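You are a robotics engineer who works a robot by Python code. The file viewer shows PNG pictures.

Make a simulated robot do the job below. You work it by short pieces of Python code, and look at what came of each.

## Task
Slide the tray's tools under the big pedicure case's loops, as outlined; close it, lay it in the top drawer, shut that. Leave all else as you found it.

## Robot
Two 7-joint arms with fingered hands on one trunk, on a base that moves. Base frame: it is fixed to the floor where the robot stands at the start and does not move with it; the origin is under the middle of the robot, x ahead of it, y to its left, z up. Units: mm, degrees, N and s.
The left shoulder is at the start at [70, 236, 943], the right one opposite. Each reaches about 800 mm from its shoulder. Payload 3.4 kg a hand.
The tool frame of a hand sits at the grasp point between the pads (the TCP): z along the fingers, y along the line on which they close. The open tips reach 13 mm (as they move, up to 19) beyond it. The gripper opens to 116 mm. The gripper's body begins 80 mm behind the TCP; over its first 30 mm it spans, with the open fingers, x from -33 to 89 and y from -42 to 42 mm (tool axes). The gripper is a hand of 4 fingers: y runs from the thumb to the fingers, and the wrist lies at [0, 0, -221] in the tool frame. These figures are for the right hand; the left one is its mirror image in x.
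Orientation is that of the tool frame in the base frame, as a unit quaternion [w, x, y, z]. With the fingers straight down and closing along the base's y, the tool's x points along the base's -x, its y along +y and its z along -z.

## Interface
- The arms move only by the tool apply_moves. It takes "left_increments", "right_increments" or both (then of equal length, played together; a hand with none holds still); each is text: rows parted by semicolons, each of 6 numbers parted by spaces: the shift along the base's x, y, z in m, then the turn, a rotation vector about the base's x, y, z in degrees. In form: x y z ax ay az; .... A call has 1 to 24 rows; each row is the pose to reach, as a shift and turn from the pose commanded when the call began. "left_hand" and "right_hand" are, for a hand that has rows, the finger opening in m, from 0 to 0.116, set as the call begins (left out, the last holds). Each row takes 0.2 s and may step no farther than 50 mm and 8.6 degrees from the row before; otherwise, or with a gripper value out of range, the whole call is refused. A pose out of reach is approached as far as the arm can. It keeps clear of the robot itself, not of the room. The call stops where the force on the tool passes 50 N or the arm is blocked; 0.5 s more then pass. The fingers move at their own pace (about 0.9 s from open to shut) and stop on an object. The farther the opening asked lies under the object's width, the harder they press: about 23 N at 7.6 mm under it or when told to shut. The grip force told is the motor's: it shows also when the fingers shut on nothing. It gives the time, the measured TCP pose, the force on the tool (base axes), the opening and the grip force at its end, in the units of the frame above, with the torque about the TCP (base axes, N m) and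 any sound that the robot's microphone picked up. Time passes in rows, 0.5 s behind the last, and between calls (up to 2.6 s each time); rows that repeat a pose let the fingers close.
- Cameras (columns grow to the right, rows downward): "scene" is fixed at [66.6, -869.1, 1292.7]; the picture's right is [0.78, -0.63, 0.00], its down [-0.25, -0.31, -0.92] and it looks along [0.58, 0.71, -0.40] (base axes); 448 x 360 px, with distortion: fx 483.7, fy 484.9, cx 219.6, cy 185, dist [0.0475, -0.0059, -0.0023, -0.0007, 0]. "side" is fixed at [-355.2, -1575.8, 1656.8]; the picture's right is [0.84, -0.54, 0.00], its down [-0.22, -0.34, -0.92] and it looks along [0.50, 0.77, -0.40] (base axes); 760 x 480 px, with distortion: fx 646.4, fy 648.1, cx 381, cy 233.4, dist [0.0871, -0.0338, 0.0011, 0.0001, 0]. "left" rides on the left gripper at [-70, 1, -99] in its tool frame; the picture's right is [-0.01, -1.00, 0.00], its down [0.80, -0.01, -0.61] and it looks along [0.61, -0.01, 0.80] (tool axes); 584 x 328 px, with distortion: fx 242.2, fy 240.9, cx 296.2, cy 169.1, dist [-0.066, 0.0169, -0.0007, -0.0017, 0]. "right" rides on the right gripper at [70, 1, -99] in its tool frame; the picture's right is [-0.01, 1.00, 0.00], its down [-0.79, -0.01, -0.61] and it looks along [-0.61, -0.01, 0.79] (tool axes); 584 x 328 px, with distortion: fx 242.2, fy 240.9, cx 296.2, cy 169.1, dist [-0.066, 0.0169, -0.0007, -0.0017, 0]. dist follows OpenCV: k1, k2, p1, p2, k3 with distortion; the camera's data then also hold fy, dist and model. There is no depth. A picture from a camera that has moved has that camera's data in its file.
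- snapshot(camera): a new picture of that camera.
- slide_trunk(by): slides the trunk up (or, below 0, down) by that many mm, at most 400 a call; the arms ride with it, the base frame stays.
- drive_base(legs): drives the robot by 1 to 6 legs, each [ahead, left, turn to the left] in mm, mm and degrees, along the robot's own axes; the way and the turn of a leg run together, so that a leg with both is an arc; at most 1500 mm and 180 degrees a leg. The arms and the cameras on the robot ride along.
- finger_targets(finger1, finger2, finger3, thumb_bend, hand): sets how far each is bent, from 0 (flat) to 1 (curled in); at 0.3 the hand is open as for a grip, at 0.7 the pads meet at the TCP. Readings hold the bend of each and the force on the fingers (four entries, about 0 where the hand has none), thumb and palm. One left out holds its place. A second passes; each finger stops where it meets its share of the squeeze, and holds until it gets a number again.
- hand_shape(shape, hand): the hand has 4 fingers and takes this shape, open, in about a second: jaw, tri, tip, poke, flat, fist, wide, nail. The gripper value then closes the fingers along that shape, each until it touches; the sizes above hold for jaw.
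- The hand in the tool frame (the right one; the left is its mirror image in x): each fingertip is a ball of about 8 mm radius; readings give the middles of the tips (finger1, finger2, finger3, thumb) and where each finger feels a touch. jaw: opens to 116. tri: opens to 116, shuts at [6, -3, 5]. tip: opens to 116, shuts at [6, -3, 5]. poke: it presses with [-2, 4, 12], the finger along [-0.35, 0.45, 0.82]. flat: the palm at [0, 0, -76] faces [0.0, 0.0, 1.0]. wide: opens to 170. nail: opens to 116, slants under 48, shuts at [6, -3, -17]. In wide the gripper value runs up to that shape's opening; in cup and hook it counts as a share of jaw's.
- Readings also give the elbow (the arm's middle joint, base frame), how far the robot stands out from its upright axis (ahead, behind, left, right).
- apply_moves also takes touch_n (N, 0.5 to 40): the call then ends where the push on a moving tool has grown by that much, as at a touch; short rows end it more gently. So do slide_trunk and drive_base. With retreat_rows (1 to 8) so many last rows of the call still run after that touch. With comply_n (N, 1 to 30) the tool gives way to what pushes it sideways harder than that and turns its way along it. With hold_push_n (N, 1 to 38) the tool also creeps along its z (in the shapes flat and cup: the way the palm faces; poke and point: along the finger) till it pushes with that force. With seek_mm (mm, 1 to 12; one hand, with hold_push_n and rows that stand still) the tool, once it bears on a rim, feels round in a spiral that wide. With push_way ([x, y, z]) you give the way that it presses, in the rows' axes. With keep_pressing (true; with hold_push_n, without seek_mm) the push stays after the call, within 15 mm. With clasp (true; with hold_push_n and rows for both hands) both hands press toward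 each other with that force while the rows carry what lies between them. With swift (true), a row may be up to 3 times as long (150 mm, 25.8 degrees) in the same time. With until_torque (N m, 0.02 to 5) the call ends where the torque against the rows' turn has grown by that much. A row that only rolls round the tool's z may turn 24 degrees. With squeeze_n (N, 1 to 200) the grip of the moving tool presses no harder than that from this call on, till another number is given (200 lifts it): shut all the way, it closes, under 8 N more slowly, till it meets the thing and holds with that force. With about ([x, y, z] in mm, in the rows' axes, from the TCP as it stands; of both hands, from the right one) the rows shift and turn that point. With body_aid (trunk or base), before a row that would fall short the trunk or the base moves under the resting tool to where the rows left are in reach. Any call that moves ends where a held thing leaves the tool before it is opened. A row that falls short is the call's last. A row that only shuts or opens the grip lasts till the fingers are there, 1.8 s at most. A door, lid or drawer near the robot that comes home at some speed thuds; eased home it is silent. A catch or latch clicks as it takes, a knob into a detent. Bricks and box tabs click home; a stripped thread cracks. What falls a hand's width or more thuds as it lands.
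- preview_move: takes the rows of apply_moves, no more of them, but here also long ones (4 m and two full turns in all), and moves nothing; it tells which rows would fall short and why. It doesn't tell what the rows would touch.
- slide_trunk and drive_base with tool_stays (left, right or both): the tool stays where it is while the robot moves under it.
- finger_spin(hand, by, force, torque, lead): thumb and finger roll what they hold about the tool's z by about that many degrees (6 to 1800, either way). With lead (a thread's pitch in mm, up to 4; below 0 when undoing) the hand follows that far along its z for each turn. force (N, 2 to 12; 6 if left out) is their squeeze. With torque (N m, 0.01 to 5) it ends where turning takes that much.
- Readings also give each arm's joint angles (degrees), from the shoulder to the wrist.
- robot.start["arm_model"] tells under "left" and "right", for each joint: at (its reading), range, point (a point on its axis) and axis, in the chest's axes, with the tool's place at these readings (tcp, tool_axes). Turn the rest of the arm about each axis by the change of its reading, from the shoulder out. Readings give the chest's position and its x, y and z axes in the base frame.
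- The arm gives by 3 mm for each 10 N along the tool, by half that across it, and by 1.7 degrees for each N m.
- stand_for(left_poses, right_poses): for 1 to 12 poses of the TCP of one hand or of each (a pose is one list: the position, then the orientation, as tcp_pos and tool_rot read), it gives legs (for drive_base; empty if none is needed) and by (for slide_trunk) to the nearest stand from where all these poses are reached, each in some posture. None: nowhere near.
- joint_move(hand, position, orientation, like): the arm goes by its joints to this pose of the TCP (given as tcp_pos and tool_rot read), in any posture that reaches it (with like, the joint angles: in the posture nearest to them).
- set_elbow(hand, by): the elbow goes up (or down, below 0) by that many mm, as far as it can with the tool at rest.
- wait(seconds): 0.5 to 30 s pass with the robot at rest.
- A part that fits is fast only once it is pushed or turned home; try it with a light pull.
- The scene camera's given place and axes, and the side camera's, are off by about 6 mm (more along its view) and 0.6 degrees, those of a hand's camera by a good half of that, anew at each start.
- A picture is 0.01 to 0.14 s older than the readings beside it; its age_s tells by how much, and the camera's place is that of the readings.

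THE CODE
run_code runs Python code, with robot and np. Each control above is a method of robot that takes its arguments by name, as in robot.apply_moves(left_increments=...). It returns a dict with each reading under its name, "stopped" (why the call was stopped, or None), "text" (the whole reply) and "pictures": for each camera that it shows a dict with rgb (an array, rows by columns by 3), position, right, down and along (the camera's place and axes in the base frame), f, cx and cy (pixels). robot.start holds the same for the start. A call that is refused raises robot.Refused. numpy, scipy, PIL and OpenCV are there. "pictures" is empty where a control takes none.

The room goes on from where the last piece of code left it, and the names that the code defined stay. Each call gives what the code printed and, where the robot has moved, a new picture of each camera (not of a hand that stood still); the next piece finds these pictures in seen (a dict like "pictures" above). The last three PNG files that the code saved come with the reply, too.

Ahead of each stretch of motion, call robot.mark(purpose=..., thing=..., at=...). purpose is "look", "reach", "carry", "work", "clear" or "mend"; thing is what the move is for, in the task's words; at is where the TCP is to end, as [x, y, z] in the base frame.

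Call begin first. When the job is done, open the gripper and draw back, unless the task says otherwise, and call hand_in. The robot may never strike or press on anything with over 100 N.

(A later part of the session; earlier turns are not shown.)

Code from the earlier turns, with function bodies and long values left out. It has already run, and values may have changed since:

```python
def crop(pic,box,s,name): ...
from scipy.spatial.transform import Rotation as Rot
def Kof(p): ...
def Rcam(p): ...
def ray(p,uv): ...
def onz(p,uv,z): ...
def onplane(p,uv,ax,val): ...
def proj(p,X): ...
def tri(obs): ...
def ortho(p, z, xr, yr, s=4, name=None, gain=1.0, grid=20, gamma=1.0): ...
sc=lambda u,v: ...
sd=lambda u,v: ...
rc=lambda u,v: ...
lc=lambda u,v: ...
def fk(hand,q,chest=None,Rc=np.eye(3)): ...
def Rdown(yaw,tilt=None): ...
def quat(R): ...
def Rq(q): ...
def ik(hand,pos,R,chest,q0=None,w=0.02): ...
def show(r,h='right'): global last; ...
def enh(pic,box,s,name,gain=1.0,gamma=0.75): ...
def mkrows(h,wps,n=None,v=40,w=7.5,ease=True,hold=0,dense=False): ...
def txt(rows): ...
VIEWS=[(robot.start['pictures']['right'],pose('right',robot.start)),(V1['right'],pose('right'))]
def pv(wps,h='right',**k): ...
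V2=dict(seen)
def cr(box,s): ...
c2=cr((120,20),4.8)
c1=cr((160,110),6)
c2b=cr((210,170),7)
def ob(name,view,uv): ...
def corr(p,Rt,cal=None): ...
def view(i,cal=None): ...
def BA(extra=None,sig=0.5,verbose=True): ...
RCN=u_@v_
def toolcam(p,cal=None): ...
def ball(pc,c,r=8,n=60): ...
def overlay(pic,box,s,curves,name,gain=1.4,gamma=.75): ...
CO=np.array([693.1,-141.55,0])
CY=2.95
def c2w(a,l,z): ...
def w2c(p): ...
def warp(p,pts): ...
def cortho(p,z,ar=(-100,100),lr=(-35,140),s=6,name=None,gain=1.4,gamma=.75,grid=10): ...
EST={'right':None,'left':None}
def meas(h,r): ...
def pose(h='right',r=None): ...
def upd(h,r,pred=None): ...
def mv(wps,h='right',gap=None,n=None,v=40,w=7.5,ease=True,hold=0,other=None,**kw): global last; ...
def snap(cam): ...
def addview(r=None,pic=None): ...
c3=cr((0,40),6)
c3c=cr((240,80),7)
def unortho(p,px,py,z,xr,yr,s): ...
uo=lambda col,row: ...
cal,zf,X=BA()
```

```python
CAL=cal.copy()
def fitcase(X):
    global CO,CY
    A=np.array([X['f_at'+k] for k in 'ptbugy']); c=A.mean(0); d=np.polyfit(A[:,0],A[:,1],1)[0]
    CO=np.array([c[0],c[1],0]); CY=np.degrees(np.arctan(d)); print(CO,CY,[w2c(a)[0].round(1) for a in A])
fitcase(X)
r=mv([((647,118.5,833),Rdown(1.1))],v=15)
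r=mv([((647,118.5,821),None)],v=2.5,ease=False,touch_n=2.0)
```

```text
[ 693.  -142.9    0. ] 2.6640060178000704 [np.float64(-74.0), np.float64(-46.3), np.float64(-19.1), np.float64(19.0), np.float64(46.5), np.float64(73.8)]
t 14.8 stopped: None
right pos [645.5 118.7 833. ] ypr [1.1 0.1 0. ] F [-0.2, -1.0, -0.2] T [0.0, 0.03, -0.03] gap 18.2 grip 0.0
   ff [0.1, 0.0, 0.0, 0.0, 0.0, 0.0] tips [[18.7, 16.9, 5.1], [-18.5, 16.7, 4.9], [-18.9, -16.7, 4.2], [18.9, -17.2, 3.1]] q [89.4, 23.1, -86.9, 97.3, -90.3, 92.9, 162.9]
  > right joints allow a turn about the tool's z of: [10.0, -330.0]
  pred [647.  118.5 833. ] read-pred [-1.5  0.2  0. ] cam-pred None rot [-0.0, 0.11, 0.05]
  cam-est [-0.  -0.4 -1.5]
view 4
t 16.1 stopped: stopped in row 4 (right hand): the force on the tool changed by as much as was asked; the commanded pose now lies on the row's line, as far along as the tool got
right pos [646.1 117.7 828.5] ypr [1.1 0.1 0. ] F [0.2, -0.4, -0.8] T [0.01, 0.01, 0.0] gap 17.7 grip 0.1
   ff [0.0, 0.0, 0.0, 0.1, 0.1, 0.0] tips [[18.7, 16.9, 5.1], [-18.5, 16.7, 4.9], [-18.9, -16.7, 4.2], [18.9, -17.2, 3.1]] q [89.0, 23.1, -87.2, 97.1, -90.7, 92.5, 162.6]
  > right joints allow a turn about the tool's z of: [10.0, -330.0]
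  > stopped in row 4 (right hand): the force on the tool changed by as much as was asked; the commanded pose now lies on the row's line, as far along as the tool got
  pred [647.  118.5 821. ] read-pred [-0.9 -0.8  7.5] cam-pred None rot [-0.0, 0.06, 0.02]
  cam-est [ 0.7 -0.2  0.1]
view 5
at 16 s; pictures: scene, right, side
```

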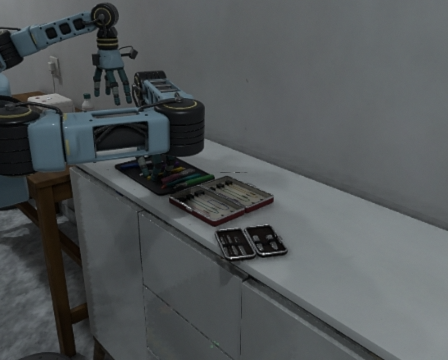

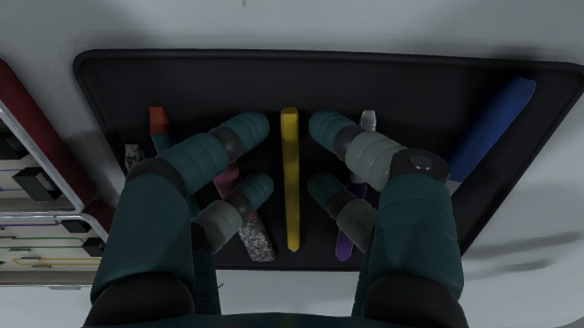

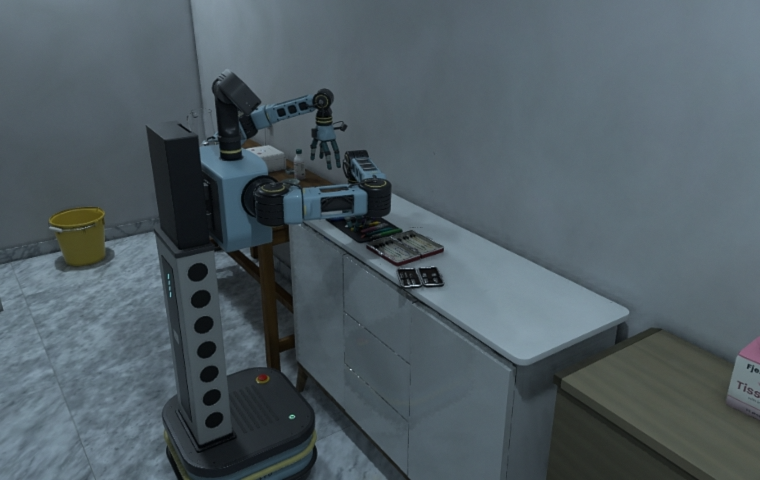

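```python
def still(n=3,h='right',gap=None,pic=True,**kw):
    global last
    a={h+'_increments':'; '.join(['0 0 0 0 0 0']*n)}
    if gap is not None: a[h+'_hand']=gap/1000
    r=robot.apply_moves(**a,**kw); last=r; show(r,h); upd(h,r,pose(h))
    if h=='right' and pic: addview()
    return r
r=still(3,hold_push_n=2.5,pic=False)
r=still(3,gap=0,squeeze_n=10,hold_push_n=2)
print(r['text'])
enh(view(-1),(200,90,380,270),6,'a.png',1.6)
```

```text
t 17.0 stopped: None
right pos [646.2 117.5 828.2] ypr [1.1 0.  0. ] F [-0.5, -0.3, 3.4] T [-0.03, -0.05, -0.03] gap 17.7 grip 0.1
   ff [0.7, 0.9, 2.1, 0.0, 0.1, 0.1] tips [[18.7, 16.9, 5.1], [-18.5, 16.7, 4.9], [-18.9, -16.7, 4.2], [18.9, -17.2, 3.1]] q [89.0, 23.1, -87.2, 97.0, -90.8, 92.4, 162.6]
  > right joints allow a turn about the tool's z of: [10.0, -330.0]
  pred [646.1 117.7 828.5] read-pred [ 0.1 -0.2 -0.3] cam-pred None rot [0.0, -0.11, -0.0]
t 18.7 stopped: None
right pos [646.8 118.  832.4] ypr [1.1 0.  0. ] F [-0.2, 0.3, 7.3] T [-0.03, 0.0, 0.01] gap 1.5 grip 8.2
   ff [4.6, 3.9, 4.0, 0.0, 3.6, 0.0] tips [[18.0, 5.3, 2.9], [-19.2, 3.7, 1.8], [-18.1, -5.5, 2.9], [18.7, -5.2, 2.7]] q [89.2, 23.0, -87.0, 96.8, -90.5, 92.7, 162.5]
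  > right joints allow a turn about the tool's z of: [10.0, -330.0]
  pred [646.2 117.6 828.4] read-pred [0.6 0.4 4. ] cam-pred None rot [0.0, -0.06, 0.0]
  cam-est [-0.2 -0.1 -1.5]
view 6
t: 18.7
left_tcp_pos: [698.7, 431.3, 957.7]
left_tool_rot: [-0.001, 0.001, 1.0, 0.0]
left_force: [-0.5, 0.6, -0.3]
left_mean force: [0.04, 0.02, 0.07]
left_wrist_torque: [0.0, -0.04, 0.03]
left_finger_gap: 116.1
left_grip_force: 0.1
left_shape: jaw
left_bend: [0.3, 0.3, 0.3, 0.3]
left_finger forces: [0.0, 0.0, 0.1, 0.0, 0.1, 0.0]
left_fingertips: [[-19.2, 65.9, 5.0], [19.3, 65.9, 4.4], [18.8, -65.9, 6.4], [-19.1, -66.1, 5.1]]
left_joint angles: [103.6, 52.7, -83.8, 89.4, -81.7, 107.0, -51.6]
left_elbow: [451.4, 586.9, 1088.0]
right_tcp_pos: [646.8, 118.0, 832.4]
right_tool_rot: [0.0, -0.01, 1.0, 0.0]
right_force: [-0.2, 0.3, 7.3]
right_mean force: [-0.28, -0.92, 5.13]
right_wrist_torque: [-0.03, 0.0, 0.01]
right_finger_gap: 1.5
right_grip_force: 8.2
right_shape: tip
right_bend: [0.72, 0.72, 0.71, 0.73]
right_finger forces: [4.6, 3.9, 4.0, 0.0, 3.6, 0.0]
right_fingertips: [[18.0, 5.3, 2.9], [-19.2, 3.7, 1.8], [-18.1, -5.5, 2.9], [18.7, -5.2, 2.7]]
right_touch: [[19.1, 1.5, 6.6], [-19.0, 1.2, 5.6], [-18.8, -1.9, 6.1], [19.8, -2.0, 6.5]]
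right_joint angles: [89.2, 23.0, -87.0, 96.8, -90.5, 92.7, 162.5]
right_elbow: [530.5, -167.4, 1040.8]
right joints allow a turn about the tool's z of: [10.0, -330.0]
trunk travel left (down, up): [-548.0, 392.0]
robot x, y, heading: [200.2, 151.7, -0.2]
stands out: [595.0, 263.0, 504.0, 375.0]
chest position: [203.0, 153.2, 1042.0]
chest axes: [[1.0, -0.0016, -0.0022], [0.0016, 1.0, -0.0008], [0.0022, 0.0008, 1.0]]
at 19 s; pictures: scene, right, side, a.png
```

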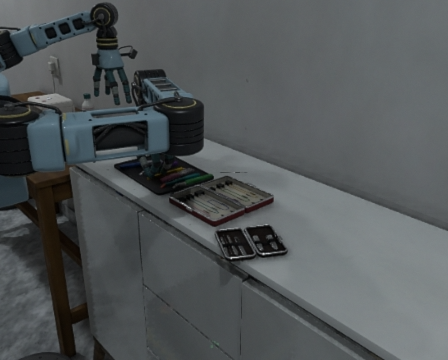

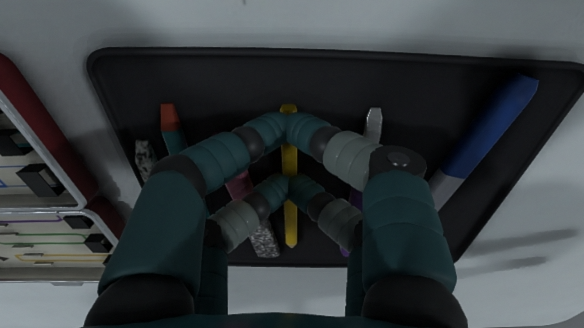

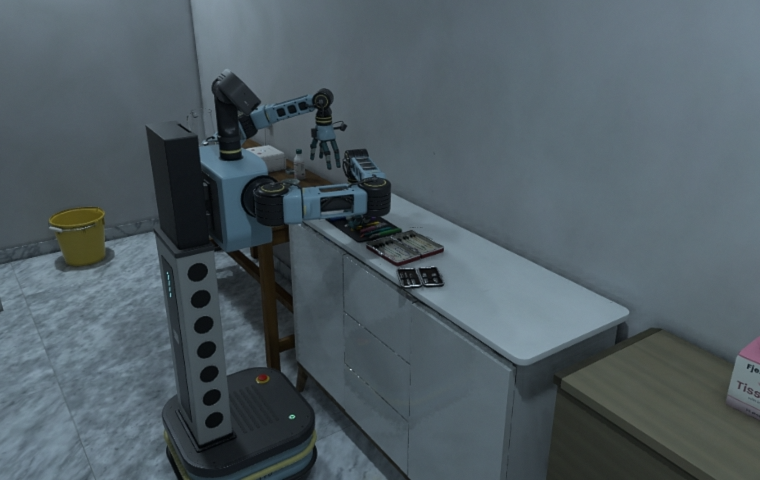

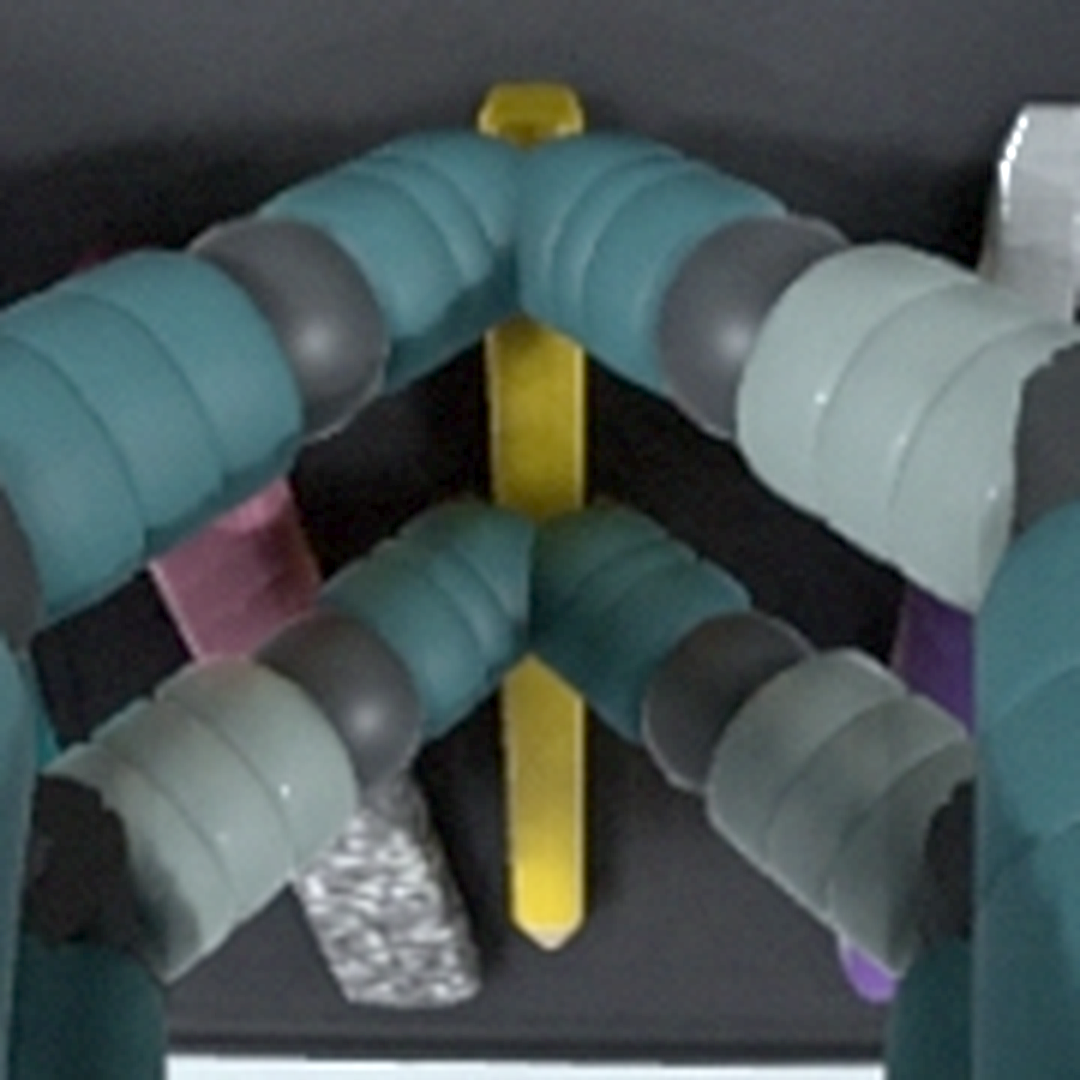

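```python
robot.mark(purpose='mend',thing='the yellow tool on the tray',at=[647,118,846])
r=mv([((647,118.3,846),None)],v=10,gap=18)
r=robot.hand_shape(shape='nail',hand='right'); show(r)
robot.mark(purpose='reach',thing='the yellow tool on the tray',at=[647,118,808])
r=mv([((647,118.3,844),None)],n=4,gap=19)
enh(view(-1),(140,60,440,300),5,'a.png',1.6)
enh(snap('scene'),(120,110,220,200),9,'b.png',1.6)
```

```text
t 19.9 stopped: None
right pos [649.1 117.2 842.6] ypr [1.1 0.1 0. ] F [0.0, 0.2, 0.6] T [-0.01, 0.0, 0.0] gap 18.1 grip 0.2
   ff [0.1, 0.0, 0.0, 0.1, 0.0, 0.0] tips [[18.7, 16.5, 5.3], [-18.8, 16.9, 4.1], [-18.0, -16.7, 4.6], [19.1, -16.8, 5.0]] q [90.2, 23.0, -86.1, 96.6, -89.4, 93.9, 162.3]
  > right joints allow a turn about the tool's z of: [10.0, -330.0]
  pred [647.  118.3 846. ] read-pred [ 2.1 -1.1 -3.4] cam-pred None rot [-0.0, 0.11, 0.0]
  cam-est [-0.5 -0.  -0.1]
view 7
t 20.8 stopped: None
right pos [649.2 117.2 842.8] ypr [1.1 0.1 0. ] F [0.0, 1.0, 1.3] T [-0.03, 0.01, -0.01] gap 115.1 grip 0.0
   ff [0.0, 0.0, 0.0, 0.0, 0.0, 0.0] tips [[19.0, 63.5, 5.3], [-19.0, 64.4, 5.5], [-19.2, -64.5, 4.9], [19.2, -65.1, 5.1]] q [90.3, 23.0, -86.1, 96.5, -89.4, 93.9, 162.3]
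t 23.3 stopped: None
right pos [645.7 118.5 843.7] ypr [1.1 0.1 0. ] F [0.3, 0.3, -1.0] T [0.01, -0.01, -0.03] gap 18.5 grip 0.1
   ff [0.0, 0.0, 0.1, 0.1, 0.1, 0.0] tips [[18.4, 18.0, -16.8], [-19.1, 17.8, -17.1], [-18.5, -17.5, -17.8], [20.1, -17.2, -17.7]] q [90.3, 22.9, -86.0, 96.9, -89.3, 94.0, 162.8]
  > right joints allow a turn about the tool's z of: [10.0, -330.0]
  pred [647.  118.3 844. ] read-pred [-1.3  0.2 -0.3] cam-pred None rot [0.0, 0.0, 0.0]
  cam-est [ 0.4  0.1 -0.5]
view 8
at 23 s; pictures: scene, right, side, a.png, b.png
```

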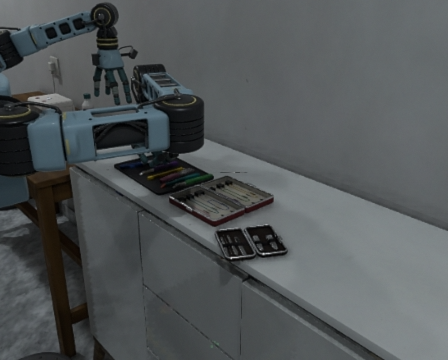

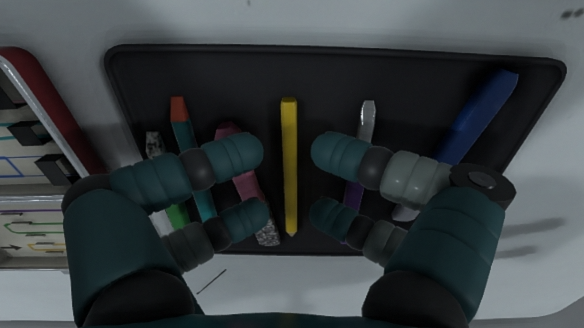

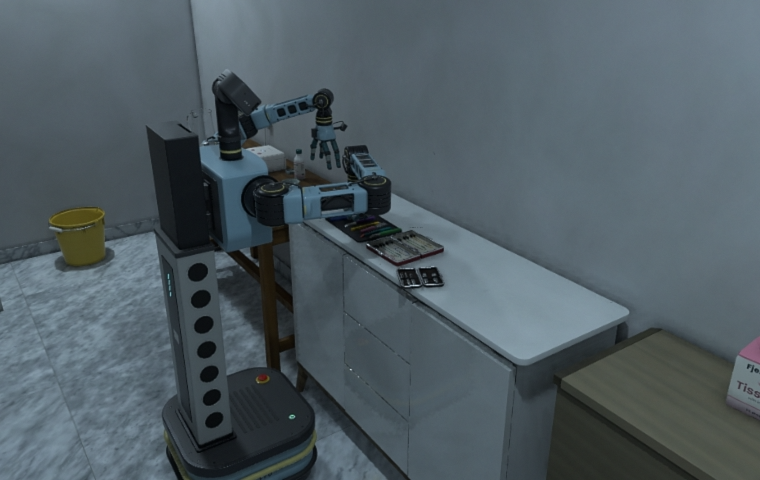

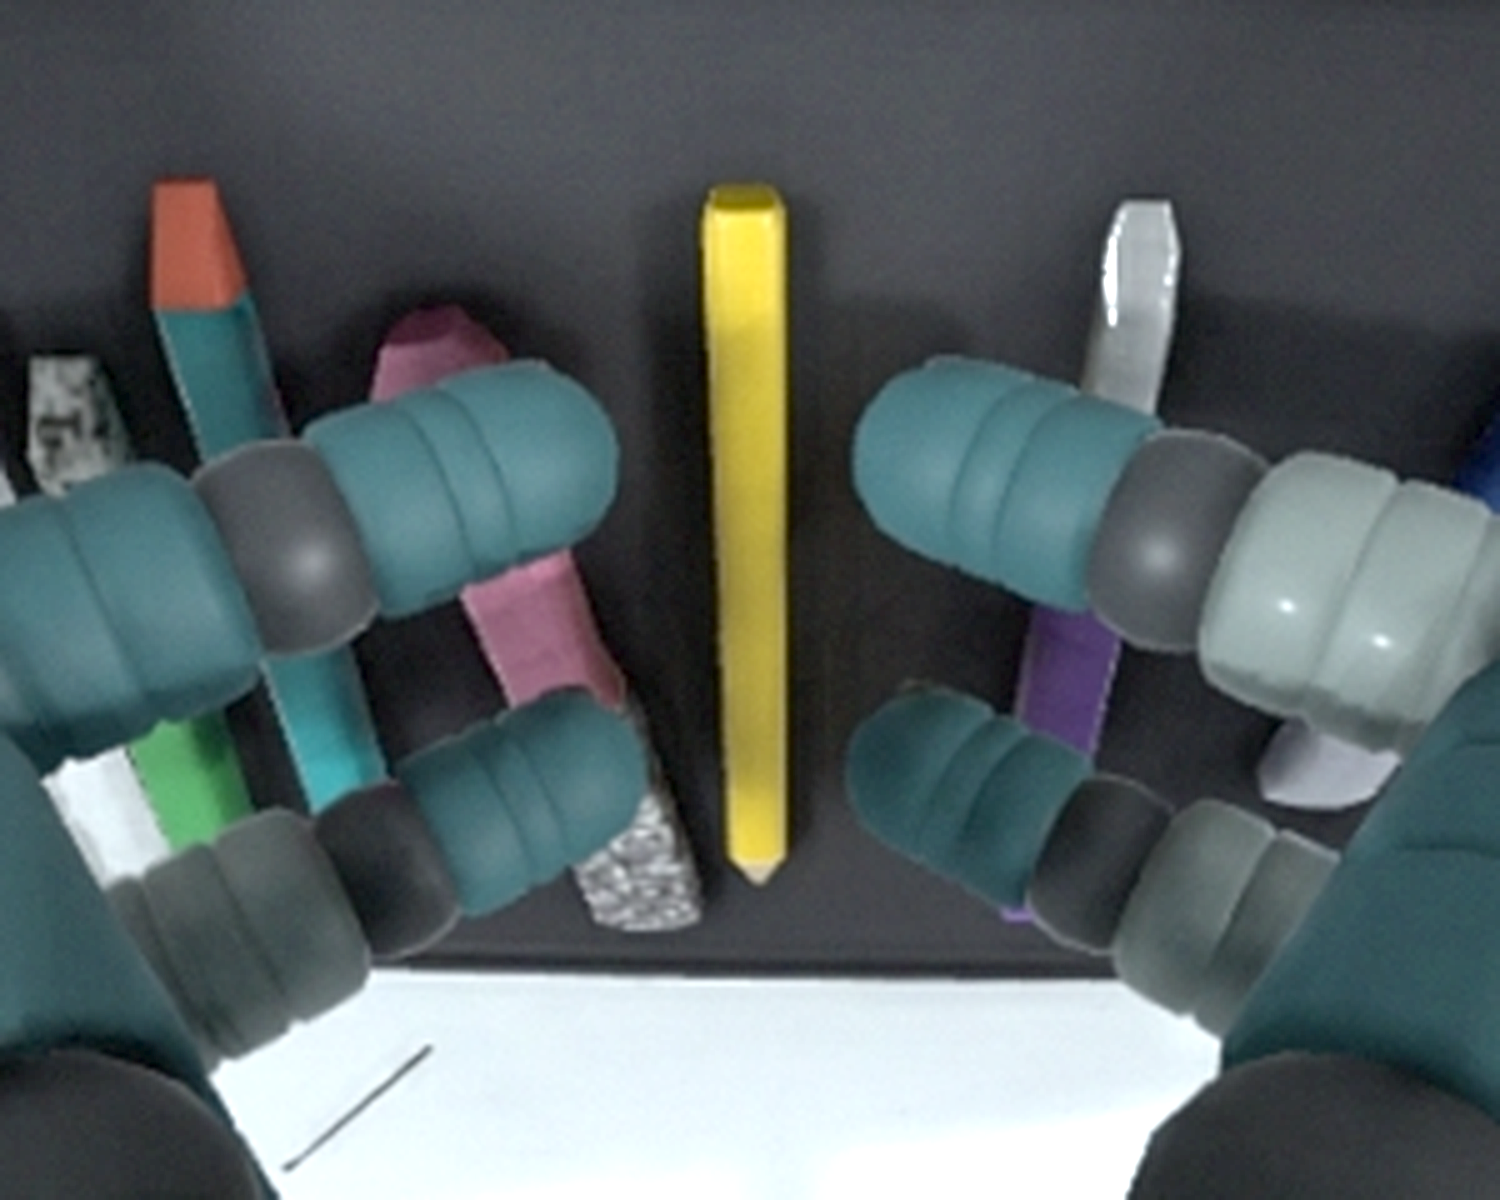

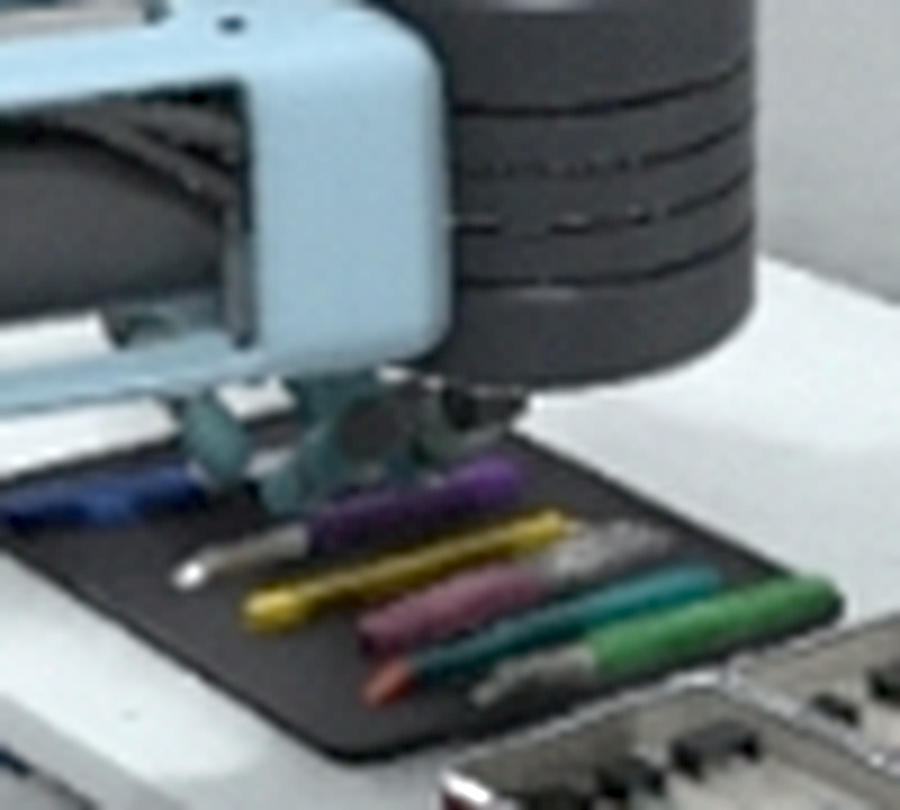

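```python
tc=toolcam(V2['right']); c8=cr((140,60),5)
for n,uv in dict(tipL=c8(525,455),tipR=c8(945,450),dipL=c8(287,545),dipR=c8(1180,542),pipL=(88,200),pipR=(482,188)).items(): print(n,onplane(tc,uv,0,19))
c6=cr((200,90),6)
for n,uv in dict(dipL=c6(290,325),dipR=c6(755,325),pipR=(398,165)).items(): print('tip mode',n,onplane(tc,uv,0,19))
for n,uv in dict(dipL=c2(450,597),dipR=c2(1160,590),pipR=(432,172)).items(): print('tip mode 30',n,onplane(tc,uv,0,19))
```

```text
tipL [ 19.  -16.8 -15.3]
tipR [ 19.   17.6 -15.1]
dipL [ 19.  -32.6 -27.5]
dipR [ 19.   33.6 -28. ]
pipL [ 19.  -63.8 -44.5]
pipR [ 19.   67.2 -39.9]
tip mode dipL [ 19.  -16.4  -9.9]
tip mode dipR [ 19.   16.7 -10.5]
tip mode pipR [ 19.   42.6 -26.3]
tip mode 30 dipL [ 19.  -31.4  -9.7]
tip mode 30 dipR [19.  32.2 -9.6]
tip mode 30 pipR [ 19.   53.8 -30.8]
at 23 s; pictures: none, as the robot has not moved
```

```python
r=mv([((646,119.5,813),Rdown(1.1))],v=14,gap=15)
r=still(4,hold_push_n=3)
print(r.get('right_touch'))
enh(view(-1),(140,60,440,300),5,'a.png',1.6)
```

```text
t 24.6 stopped: None
right pos [645.1 120.4 812.4] ypr [1.1 0.1 0. ] F [0.3, 0.4, 0.1] T [-0.03, 0.0, 0.04] gap 15.2 grip 0.0
   ff [0.0, 0.0, 0.0, 0.0, 0.0, 0.1] tips [[19.4, 14.8, -17.2], [-18.9, 16.3, -16.3], [-19.0, -16.6, -16.8], [19.2, -15.1, -18.0]] q [87.5, 22.8, -88.2, 97.1, -92.2, 91.1, 162.9]
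  > right joints allow a turn about the tool's z of: [10.0, -330.0]
  pred [646.  119.5 813. ] read-pred [-0.9  0.9 -0.6] cam-pred None rot [-0.0, 0.11, 0.05]
  cam-est [-0.   0.1 -0.3]
view 9
t 25.9 stopped: None
right pos [647.2 121.3 810. ] ypr [1.1 0.1 0. ] F [0.3, -0.1, -0.3] T [0.02, 0.01, 0.0] gap 15.2 grip 0.0
   ff [0.1, 0.0, 0.0, 0.0, 0.0, 0.0] tips [[19.4, 14.8, -17.2], [-18.9, 16.3, -16.3], [-19.0, -16.6, -16.8], [19.2, -15.1, -18.0]] q [87.2, 22.7, -88.5, 96.9, -92.6, 90.7, 162.8]
  > right joints allow a turn about the tool's z of: [10.0, -330.0]
  pred [645.5 120.  812.7] read-pred [ 1.7  1.3 -2.7] cam-pred None rot [-0.0, 0.06, 0.02]
  cam-est [-1.3 -0.6 -2.3]
view 10
None
at 26 s; pictures: scene, right, side, a.png
```

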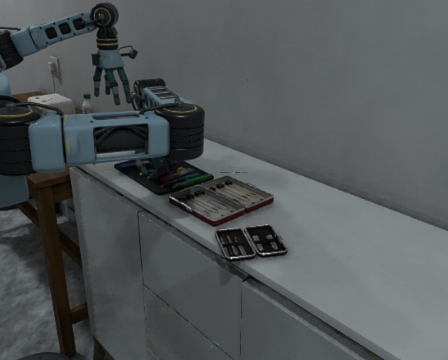

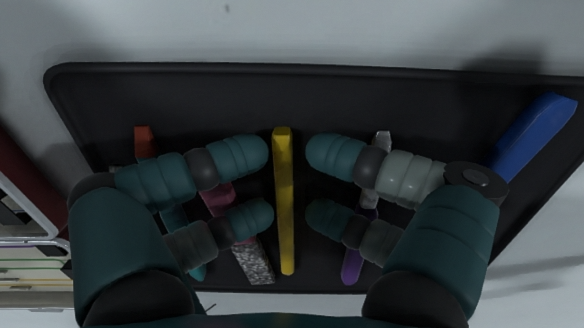

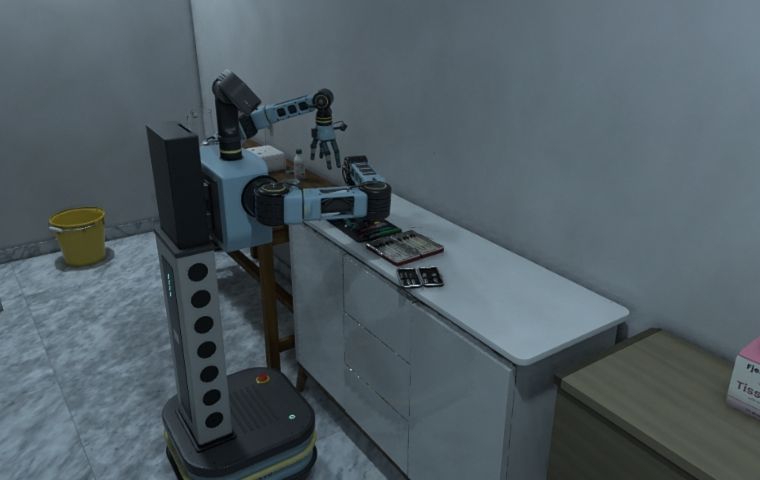

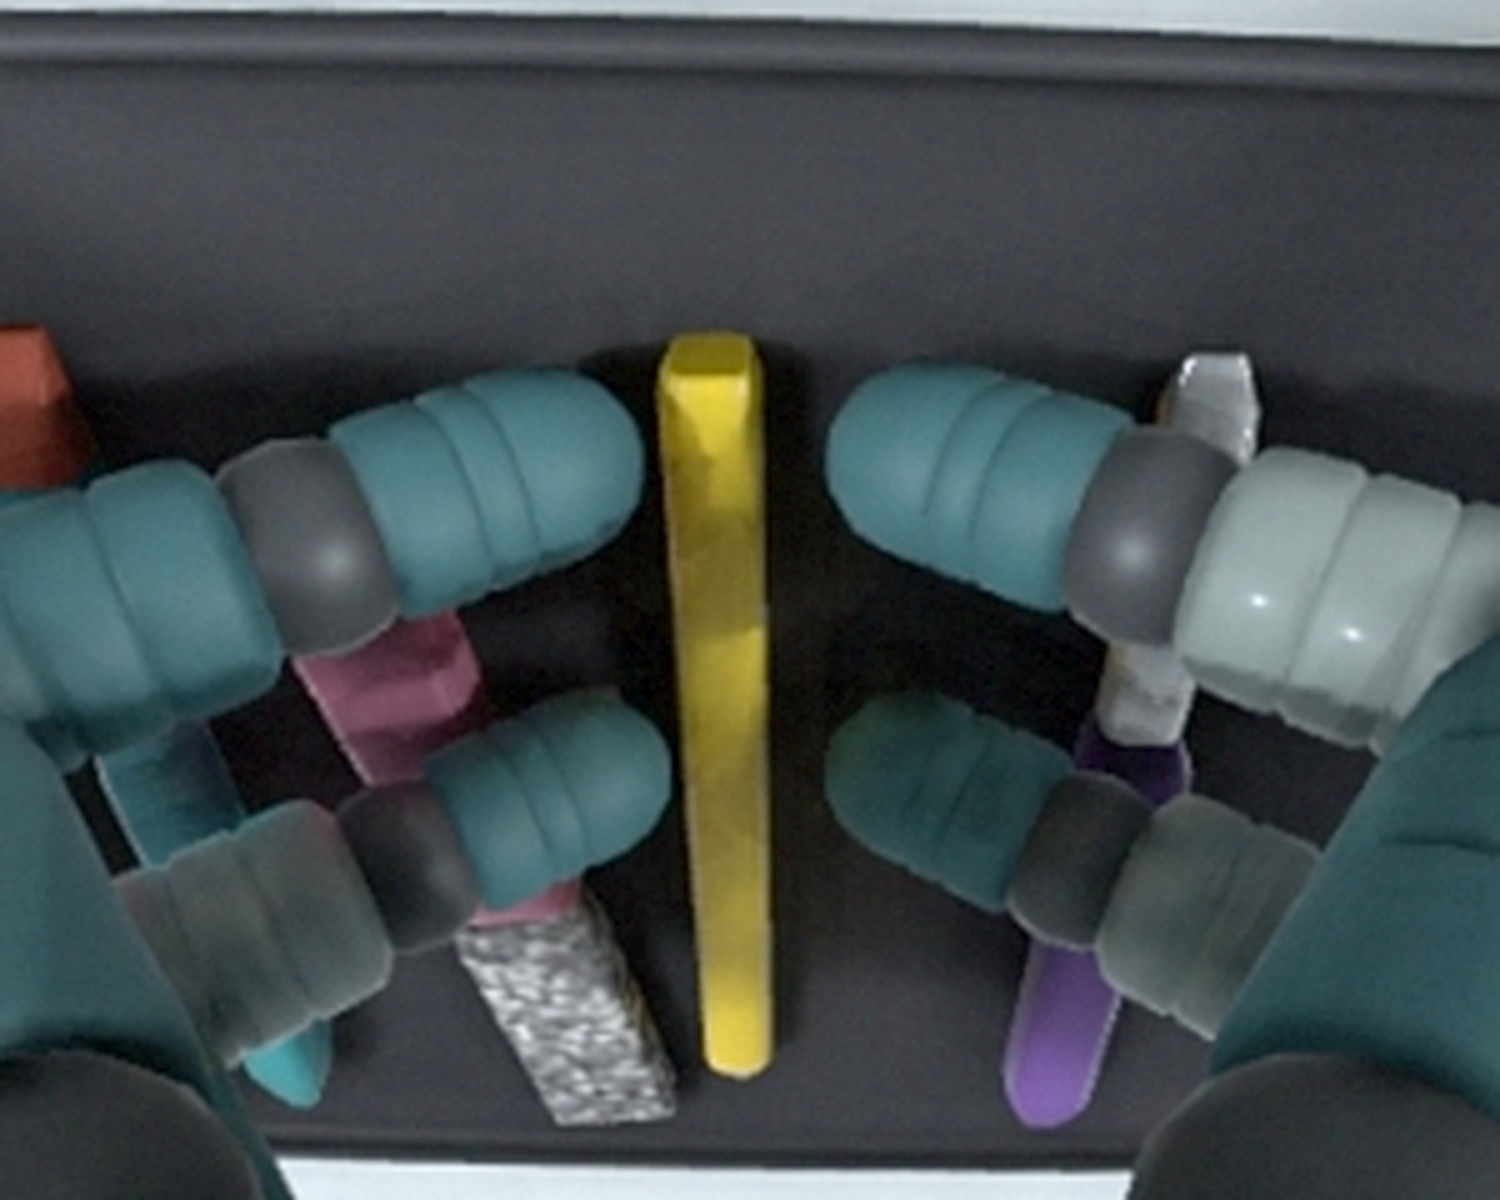

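```python
r=still(5,hold_push_n=3,pic=False); print(r.get('right_touch'),r.get('right_mean force'))
if r['right_force'][2]>1.5 or sum(r['right_finger forces'])>1.5:
    r=still(3,gap=0,squeeze_n=5,hold_push_n=3); print(r.get('right_touch'))
else: addview()
enh(view(-1),(140,60,440,300),5,'a.png',1.6)
```

```text
t 27.0 stopped: None
right pos [645.6 120.8 805.3] ypr [1.1 0.  0. ] F [-0.2, 0.2, 3.1] T [0.01, -0.01, -0.01] gap 15.2 grip 0.1
   ff [0.6, 1.1, 1.3, 0.0, 0.0, 0.1] tips [[19.4, 14.8, -17.2], [-18.9, 16.3, -16.3], [-19.0, -16.6, -16.8], [19.2, -15.1, -18.0]] q [86.9, 22.8, -88.8, 97.0, -93.0, 90.4, 162.9]
  > right joints allow a turn about the tool's z of: [10.0, -330.0]
  pred [647.2 121.3 810. ] read-pred [-1.6 -0.5 -4.7] cam-pred None rot [0.0, -0.11, -0.0]
[[18.9, 12.8, -7.8], [-19.4, 12.9, -8.0], [-19.4, -17.9, -11.4], None] [-0.1, 0.36, 0.63]
t 28.4 stopped: None
right pos [645.7 120.1 804.7] ypr [1.1 0.1 0. ] F [-0.1, -0.4, 3.3] T [-0.03, 0.03, -0.01] gap 4.7 grip 4.6
   ff [4.3, 3.5, 3.3, 0.0, 4.7, 0.1] tips [[18.8, 9.7, -18.0], [-19.1, 9.8, -18.3], [-19.0, -9.9, -18.3], [18.5, -9.9, -18.1]] q [86.8, 22.7, -88.8, 96.8, -93.0, 90.3, 162.8]
  > right joints allow a turn about the tool's z of: [10.0, -330.0]
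  pred [645.6 120.8 805.3] read-pred [ 0.1 -0.7 -0.6] cam-pred None rot [-0.0, 0.11, 0.0]
  cam-est [ 0.3  0.5 -0.1]
view 11
[[19.0, 5.0, -15.6], [-19.0, 4.4, -15.8], [-18.6, -4.0, -15.8], [18.6, -4.3, -14.7]]
at 28 s; pictures: scene, right, side, a.png
```

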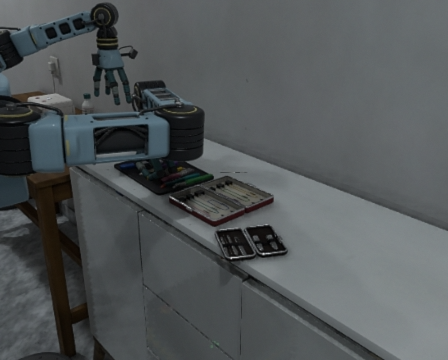

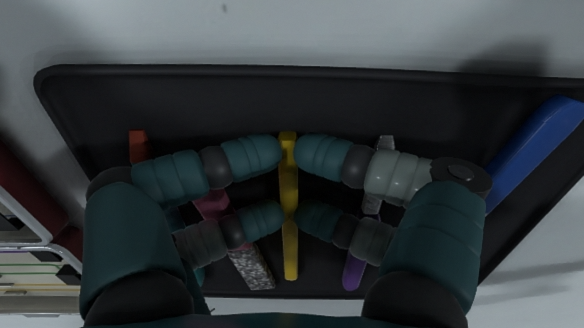

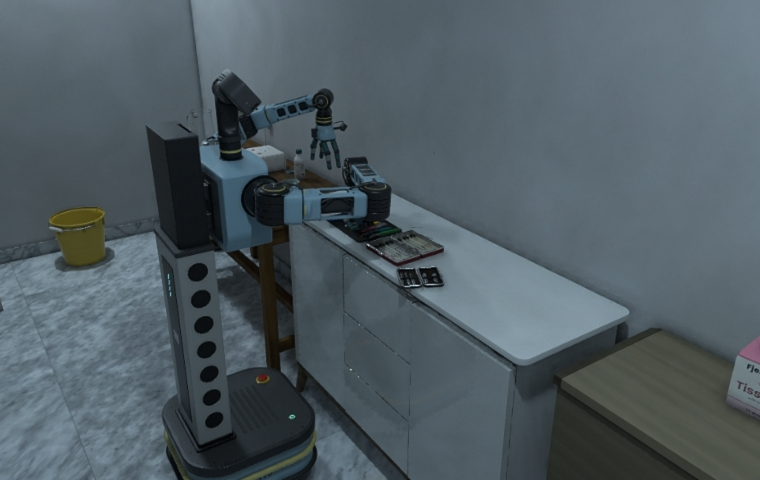

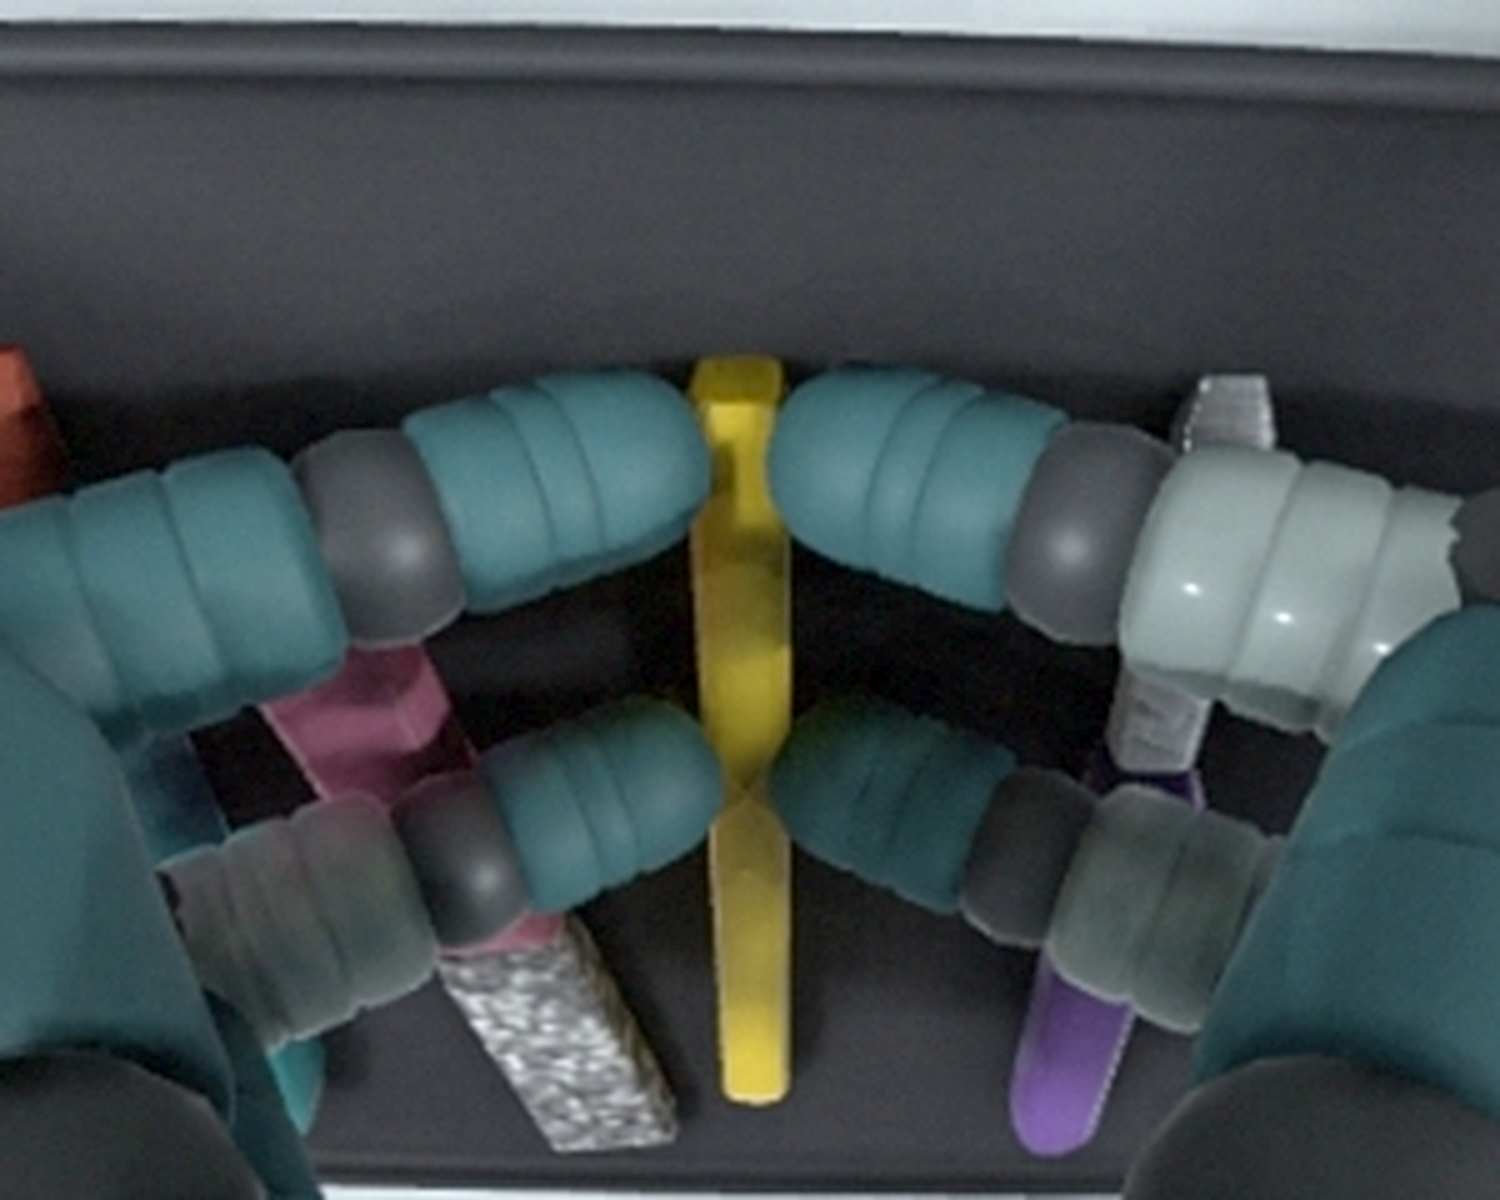

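```python
robot.mark(purpose='carry',thing='the yellow tool',at=[765,-140,820])
p,R=pose()
r=mv([(p+[0,0,32],None)],n=4,ease=False); print(r.get('right_touch'))
enh(view(-1),(140,60,440,300),5,'a.png',1.6)
```

```text
t 29.7 stopped: None
right pos [646.6 120.6 835.9] ypr [1.1 0.  0. ] F [-0.6, 0.0, 0.2] T [0.01, 0.0, 0.01] gap 4.7 grip 5.0
   ff [3.0, 3.0, 2.9, 0.0, 3.3, 0.1] tips [[18.8, 9.7, -18.0], [-19.1, 9.8, -18.3], [-19.0, -9.9, -18.3], [18.5, -9.9, -18.1]] q [89.4, 22.8, -86.5, 97.0, -90.2, 93.3, 162.9]
  > right joints allow a turn about the tool's z of: [10.0, -330.0]
  pred [645.7 120.4 837. ] read-pred [ 0.9  0.2 -1.1] cam-pred None rot [0.0, -0.06, 0.0]
  cam-est [-1.  -1.6 -0.9]
view 12
[[20.0, 4.8, -16.7], [-19.4, 4.6, -15.8], [-18.0, -3.8, -15.8], [17.8, -3.9, -16.0]]
at 30 s; pictures: scene, right, side, a.png
```

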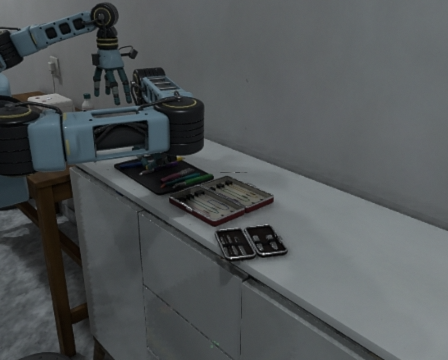

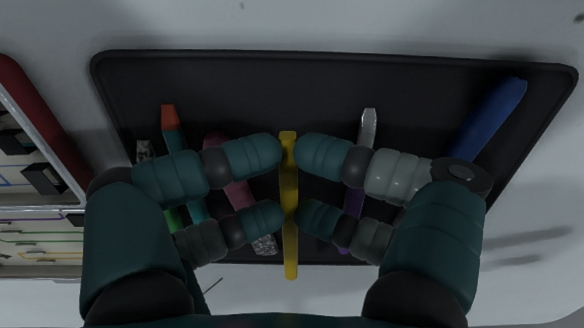

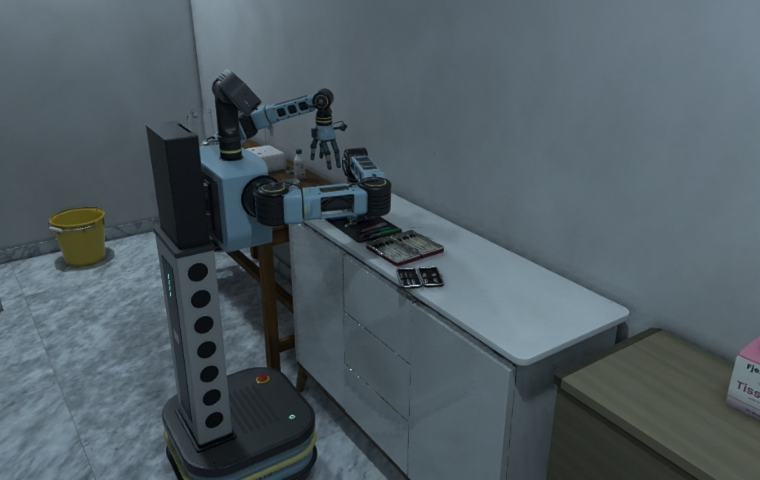

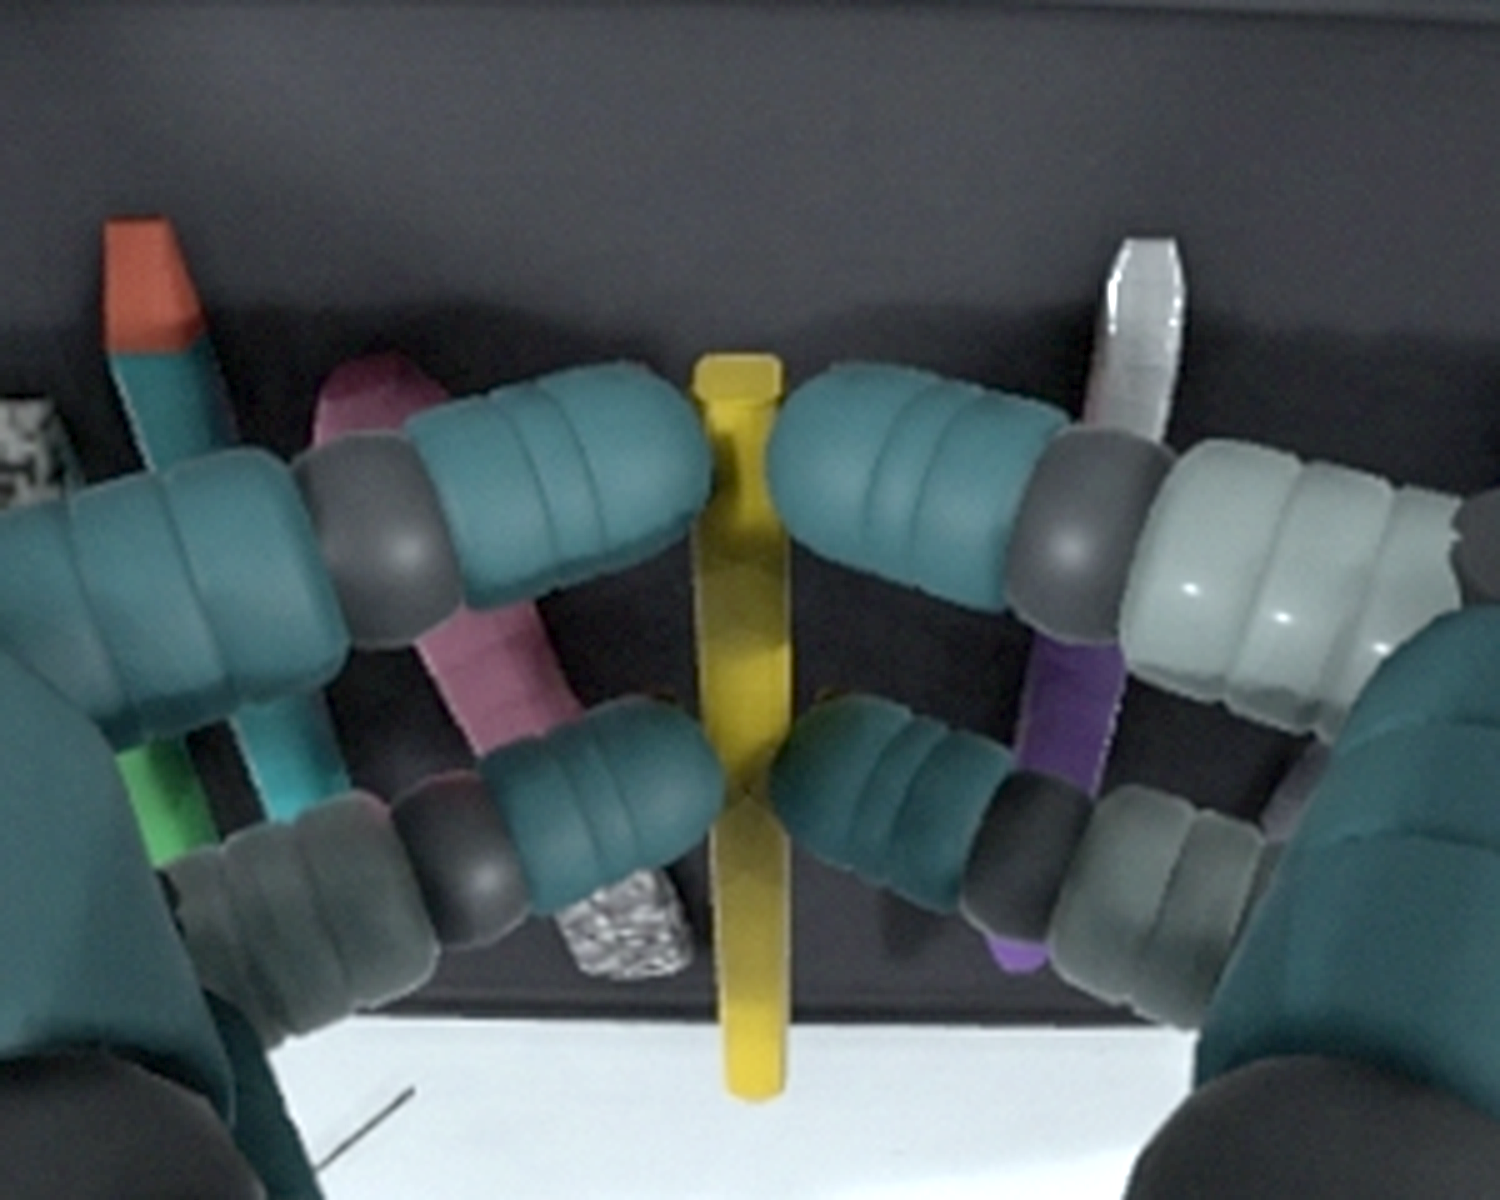

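```python
tc=toolcam(V2['right'])
print('tail top',onplane(tc,c8(738,402),2,-16),'tail bottom',onplane(tc,c8(738,355),2,-8.5),'shoulder',onplane(tc,c8(755,1092),2,-16.2))
ZF=814.0
LANE=dict(p=-73.8,t=-46.4,b=-19.05,u=19.05,g=46.4,y=73.8)
def Rlane(th,dyaw=0):
    # hand over a lane, tool tip pitched down by th
    R0=Rdown(90+CY+dyaw); return R0@Rot.from_euler('y',th,degrees=True).as_matrix()
print('tip dir',Rlane(8.5)@np.array([-1,0,0.]))
def lanepose(k,l,h,th,tip,da=0,dyaw=0):
    R=Rlane(th,dyaw); return c2w(LANE[k]+da,l,ZF+h)-R@np.array(tip,float),R
TIP=[-94,0.2,-8.0]
p1,R1=lanepose('y',92,22,8.5,TIP); p2,R2=lanepose('y',92,4,8.5,TIP); print(p1,p2)
path=[((700,10,850),Rdown(45)),(p1+[0,10,2],R1),(p2,R2)]
pv(path)
```

```text
tail top [ 24.2   0.9 -16. ] tail bottom [24.4  0.6 -8.5] shoulder [-80.8  -0.7 -16.2]
tip dir [-0.   1.  -0.1]
[ 767.  -141.6  842. ] [ 767.  -141.6  824. ]
every row is in reach
right fingertips at the last pose, as now bent (base frame): [[757.0, -159.0, 844.0], [756.0, -121.0, 838.0], [776.0, -120.0, 838.0], [777.0, -158.0, 844.0]]
at 30 s; pictures: scene, side
```

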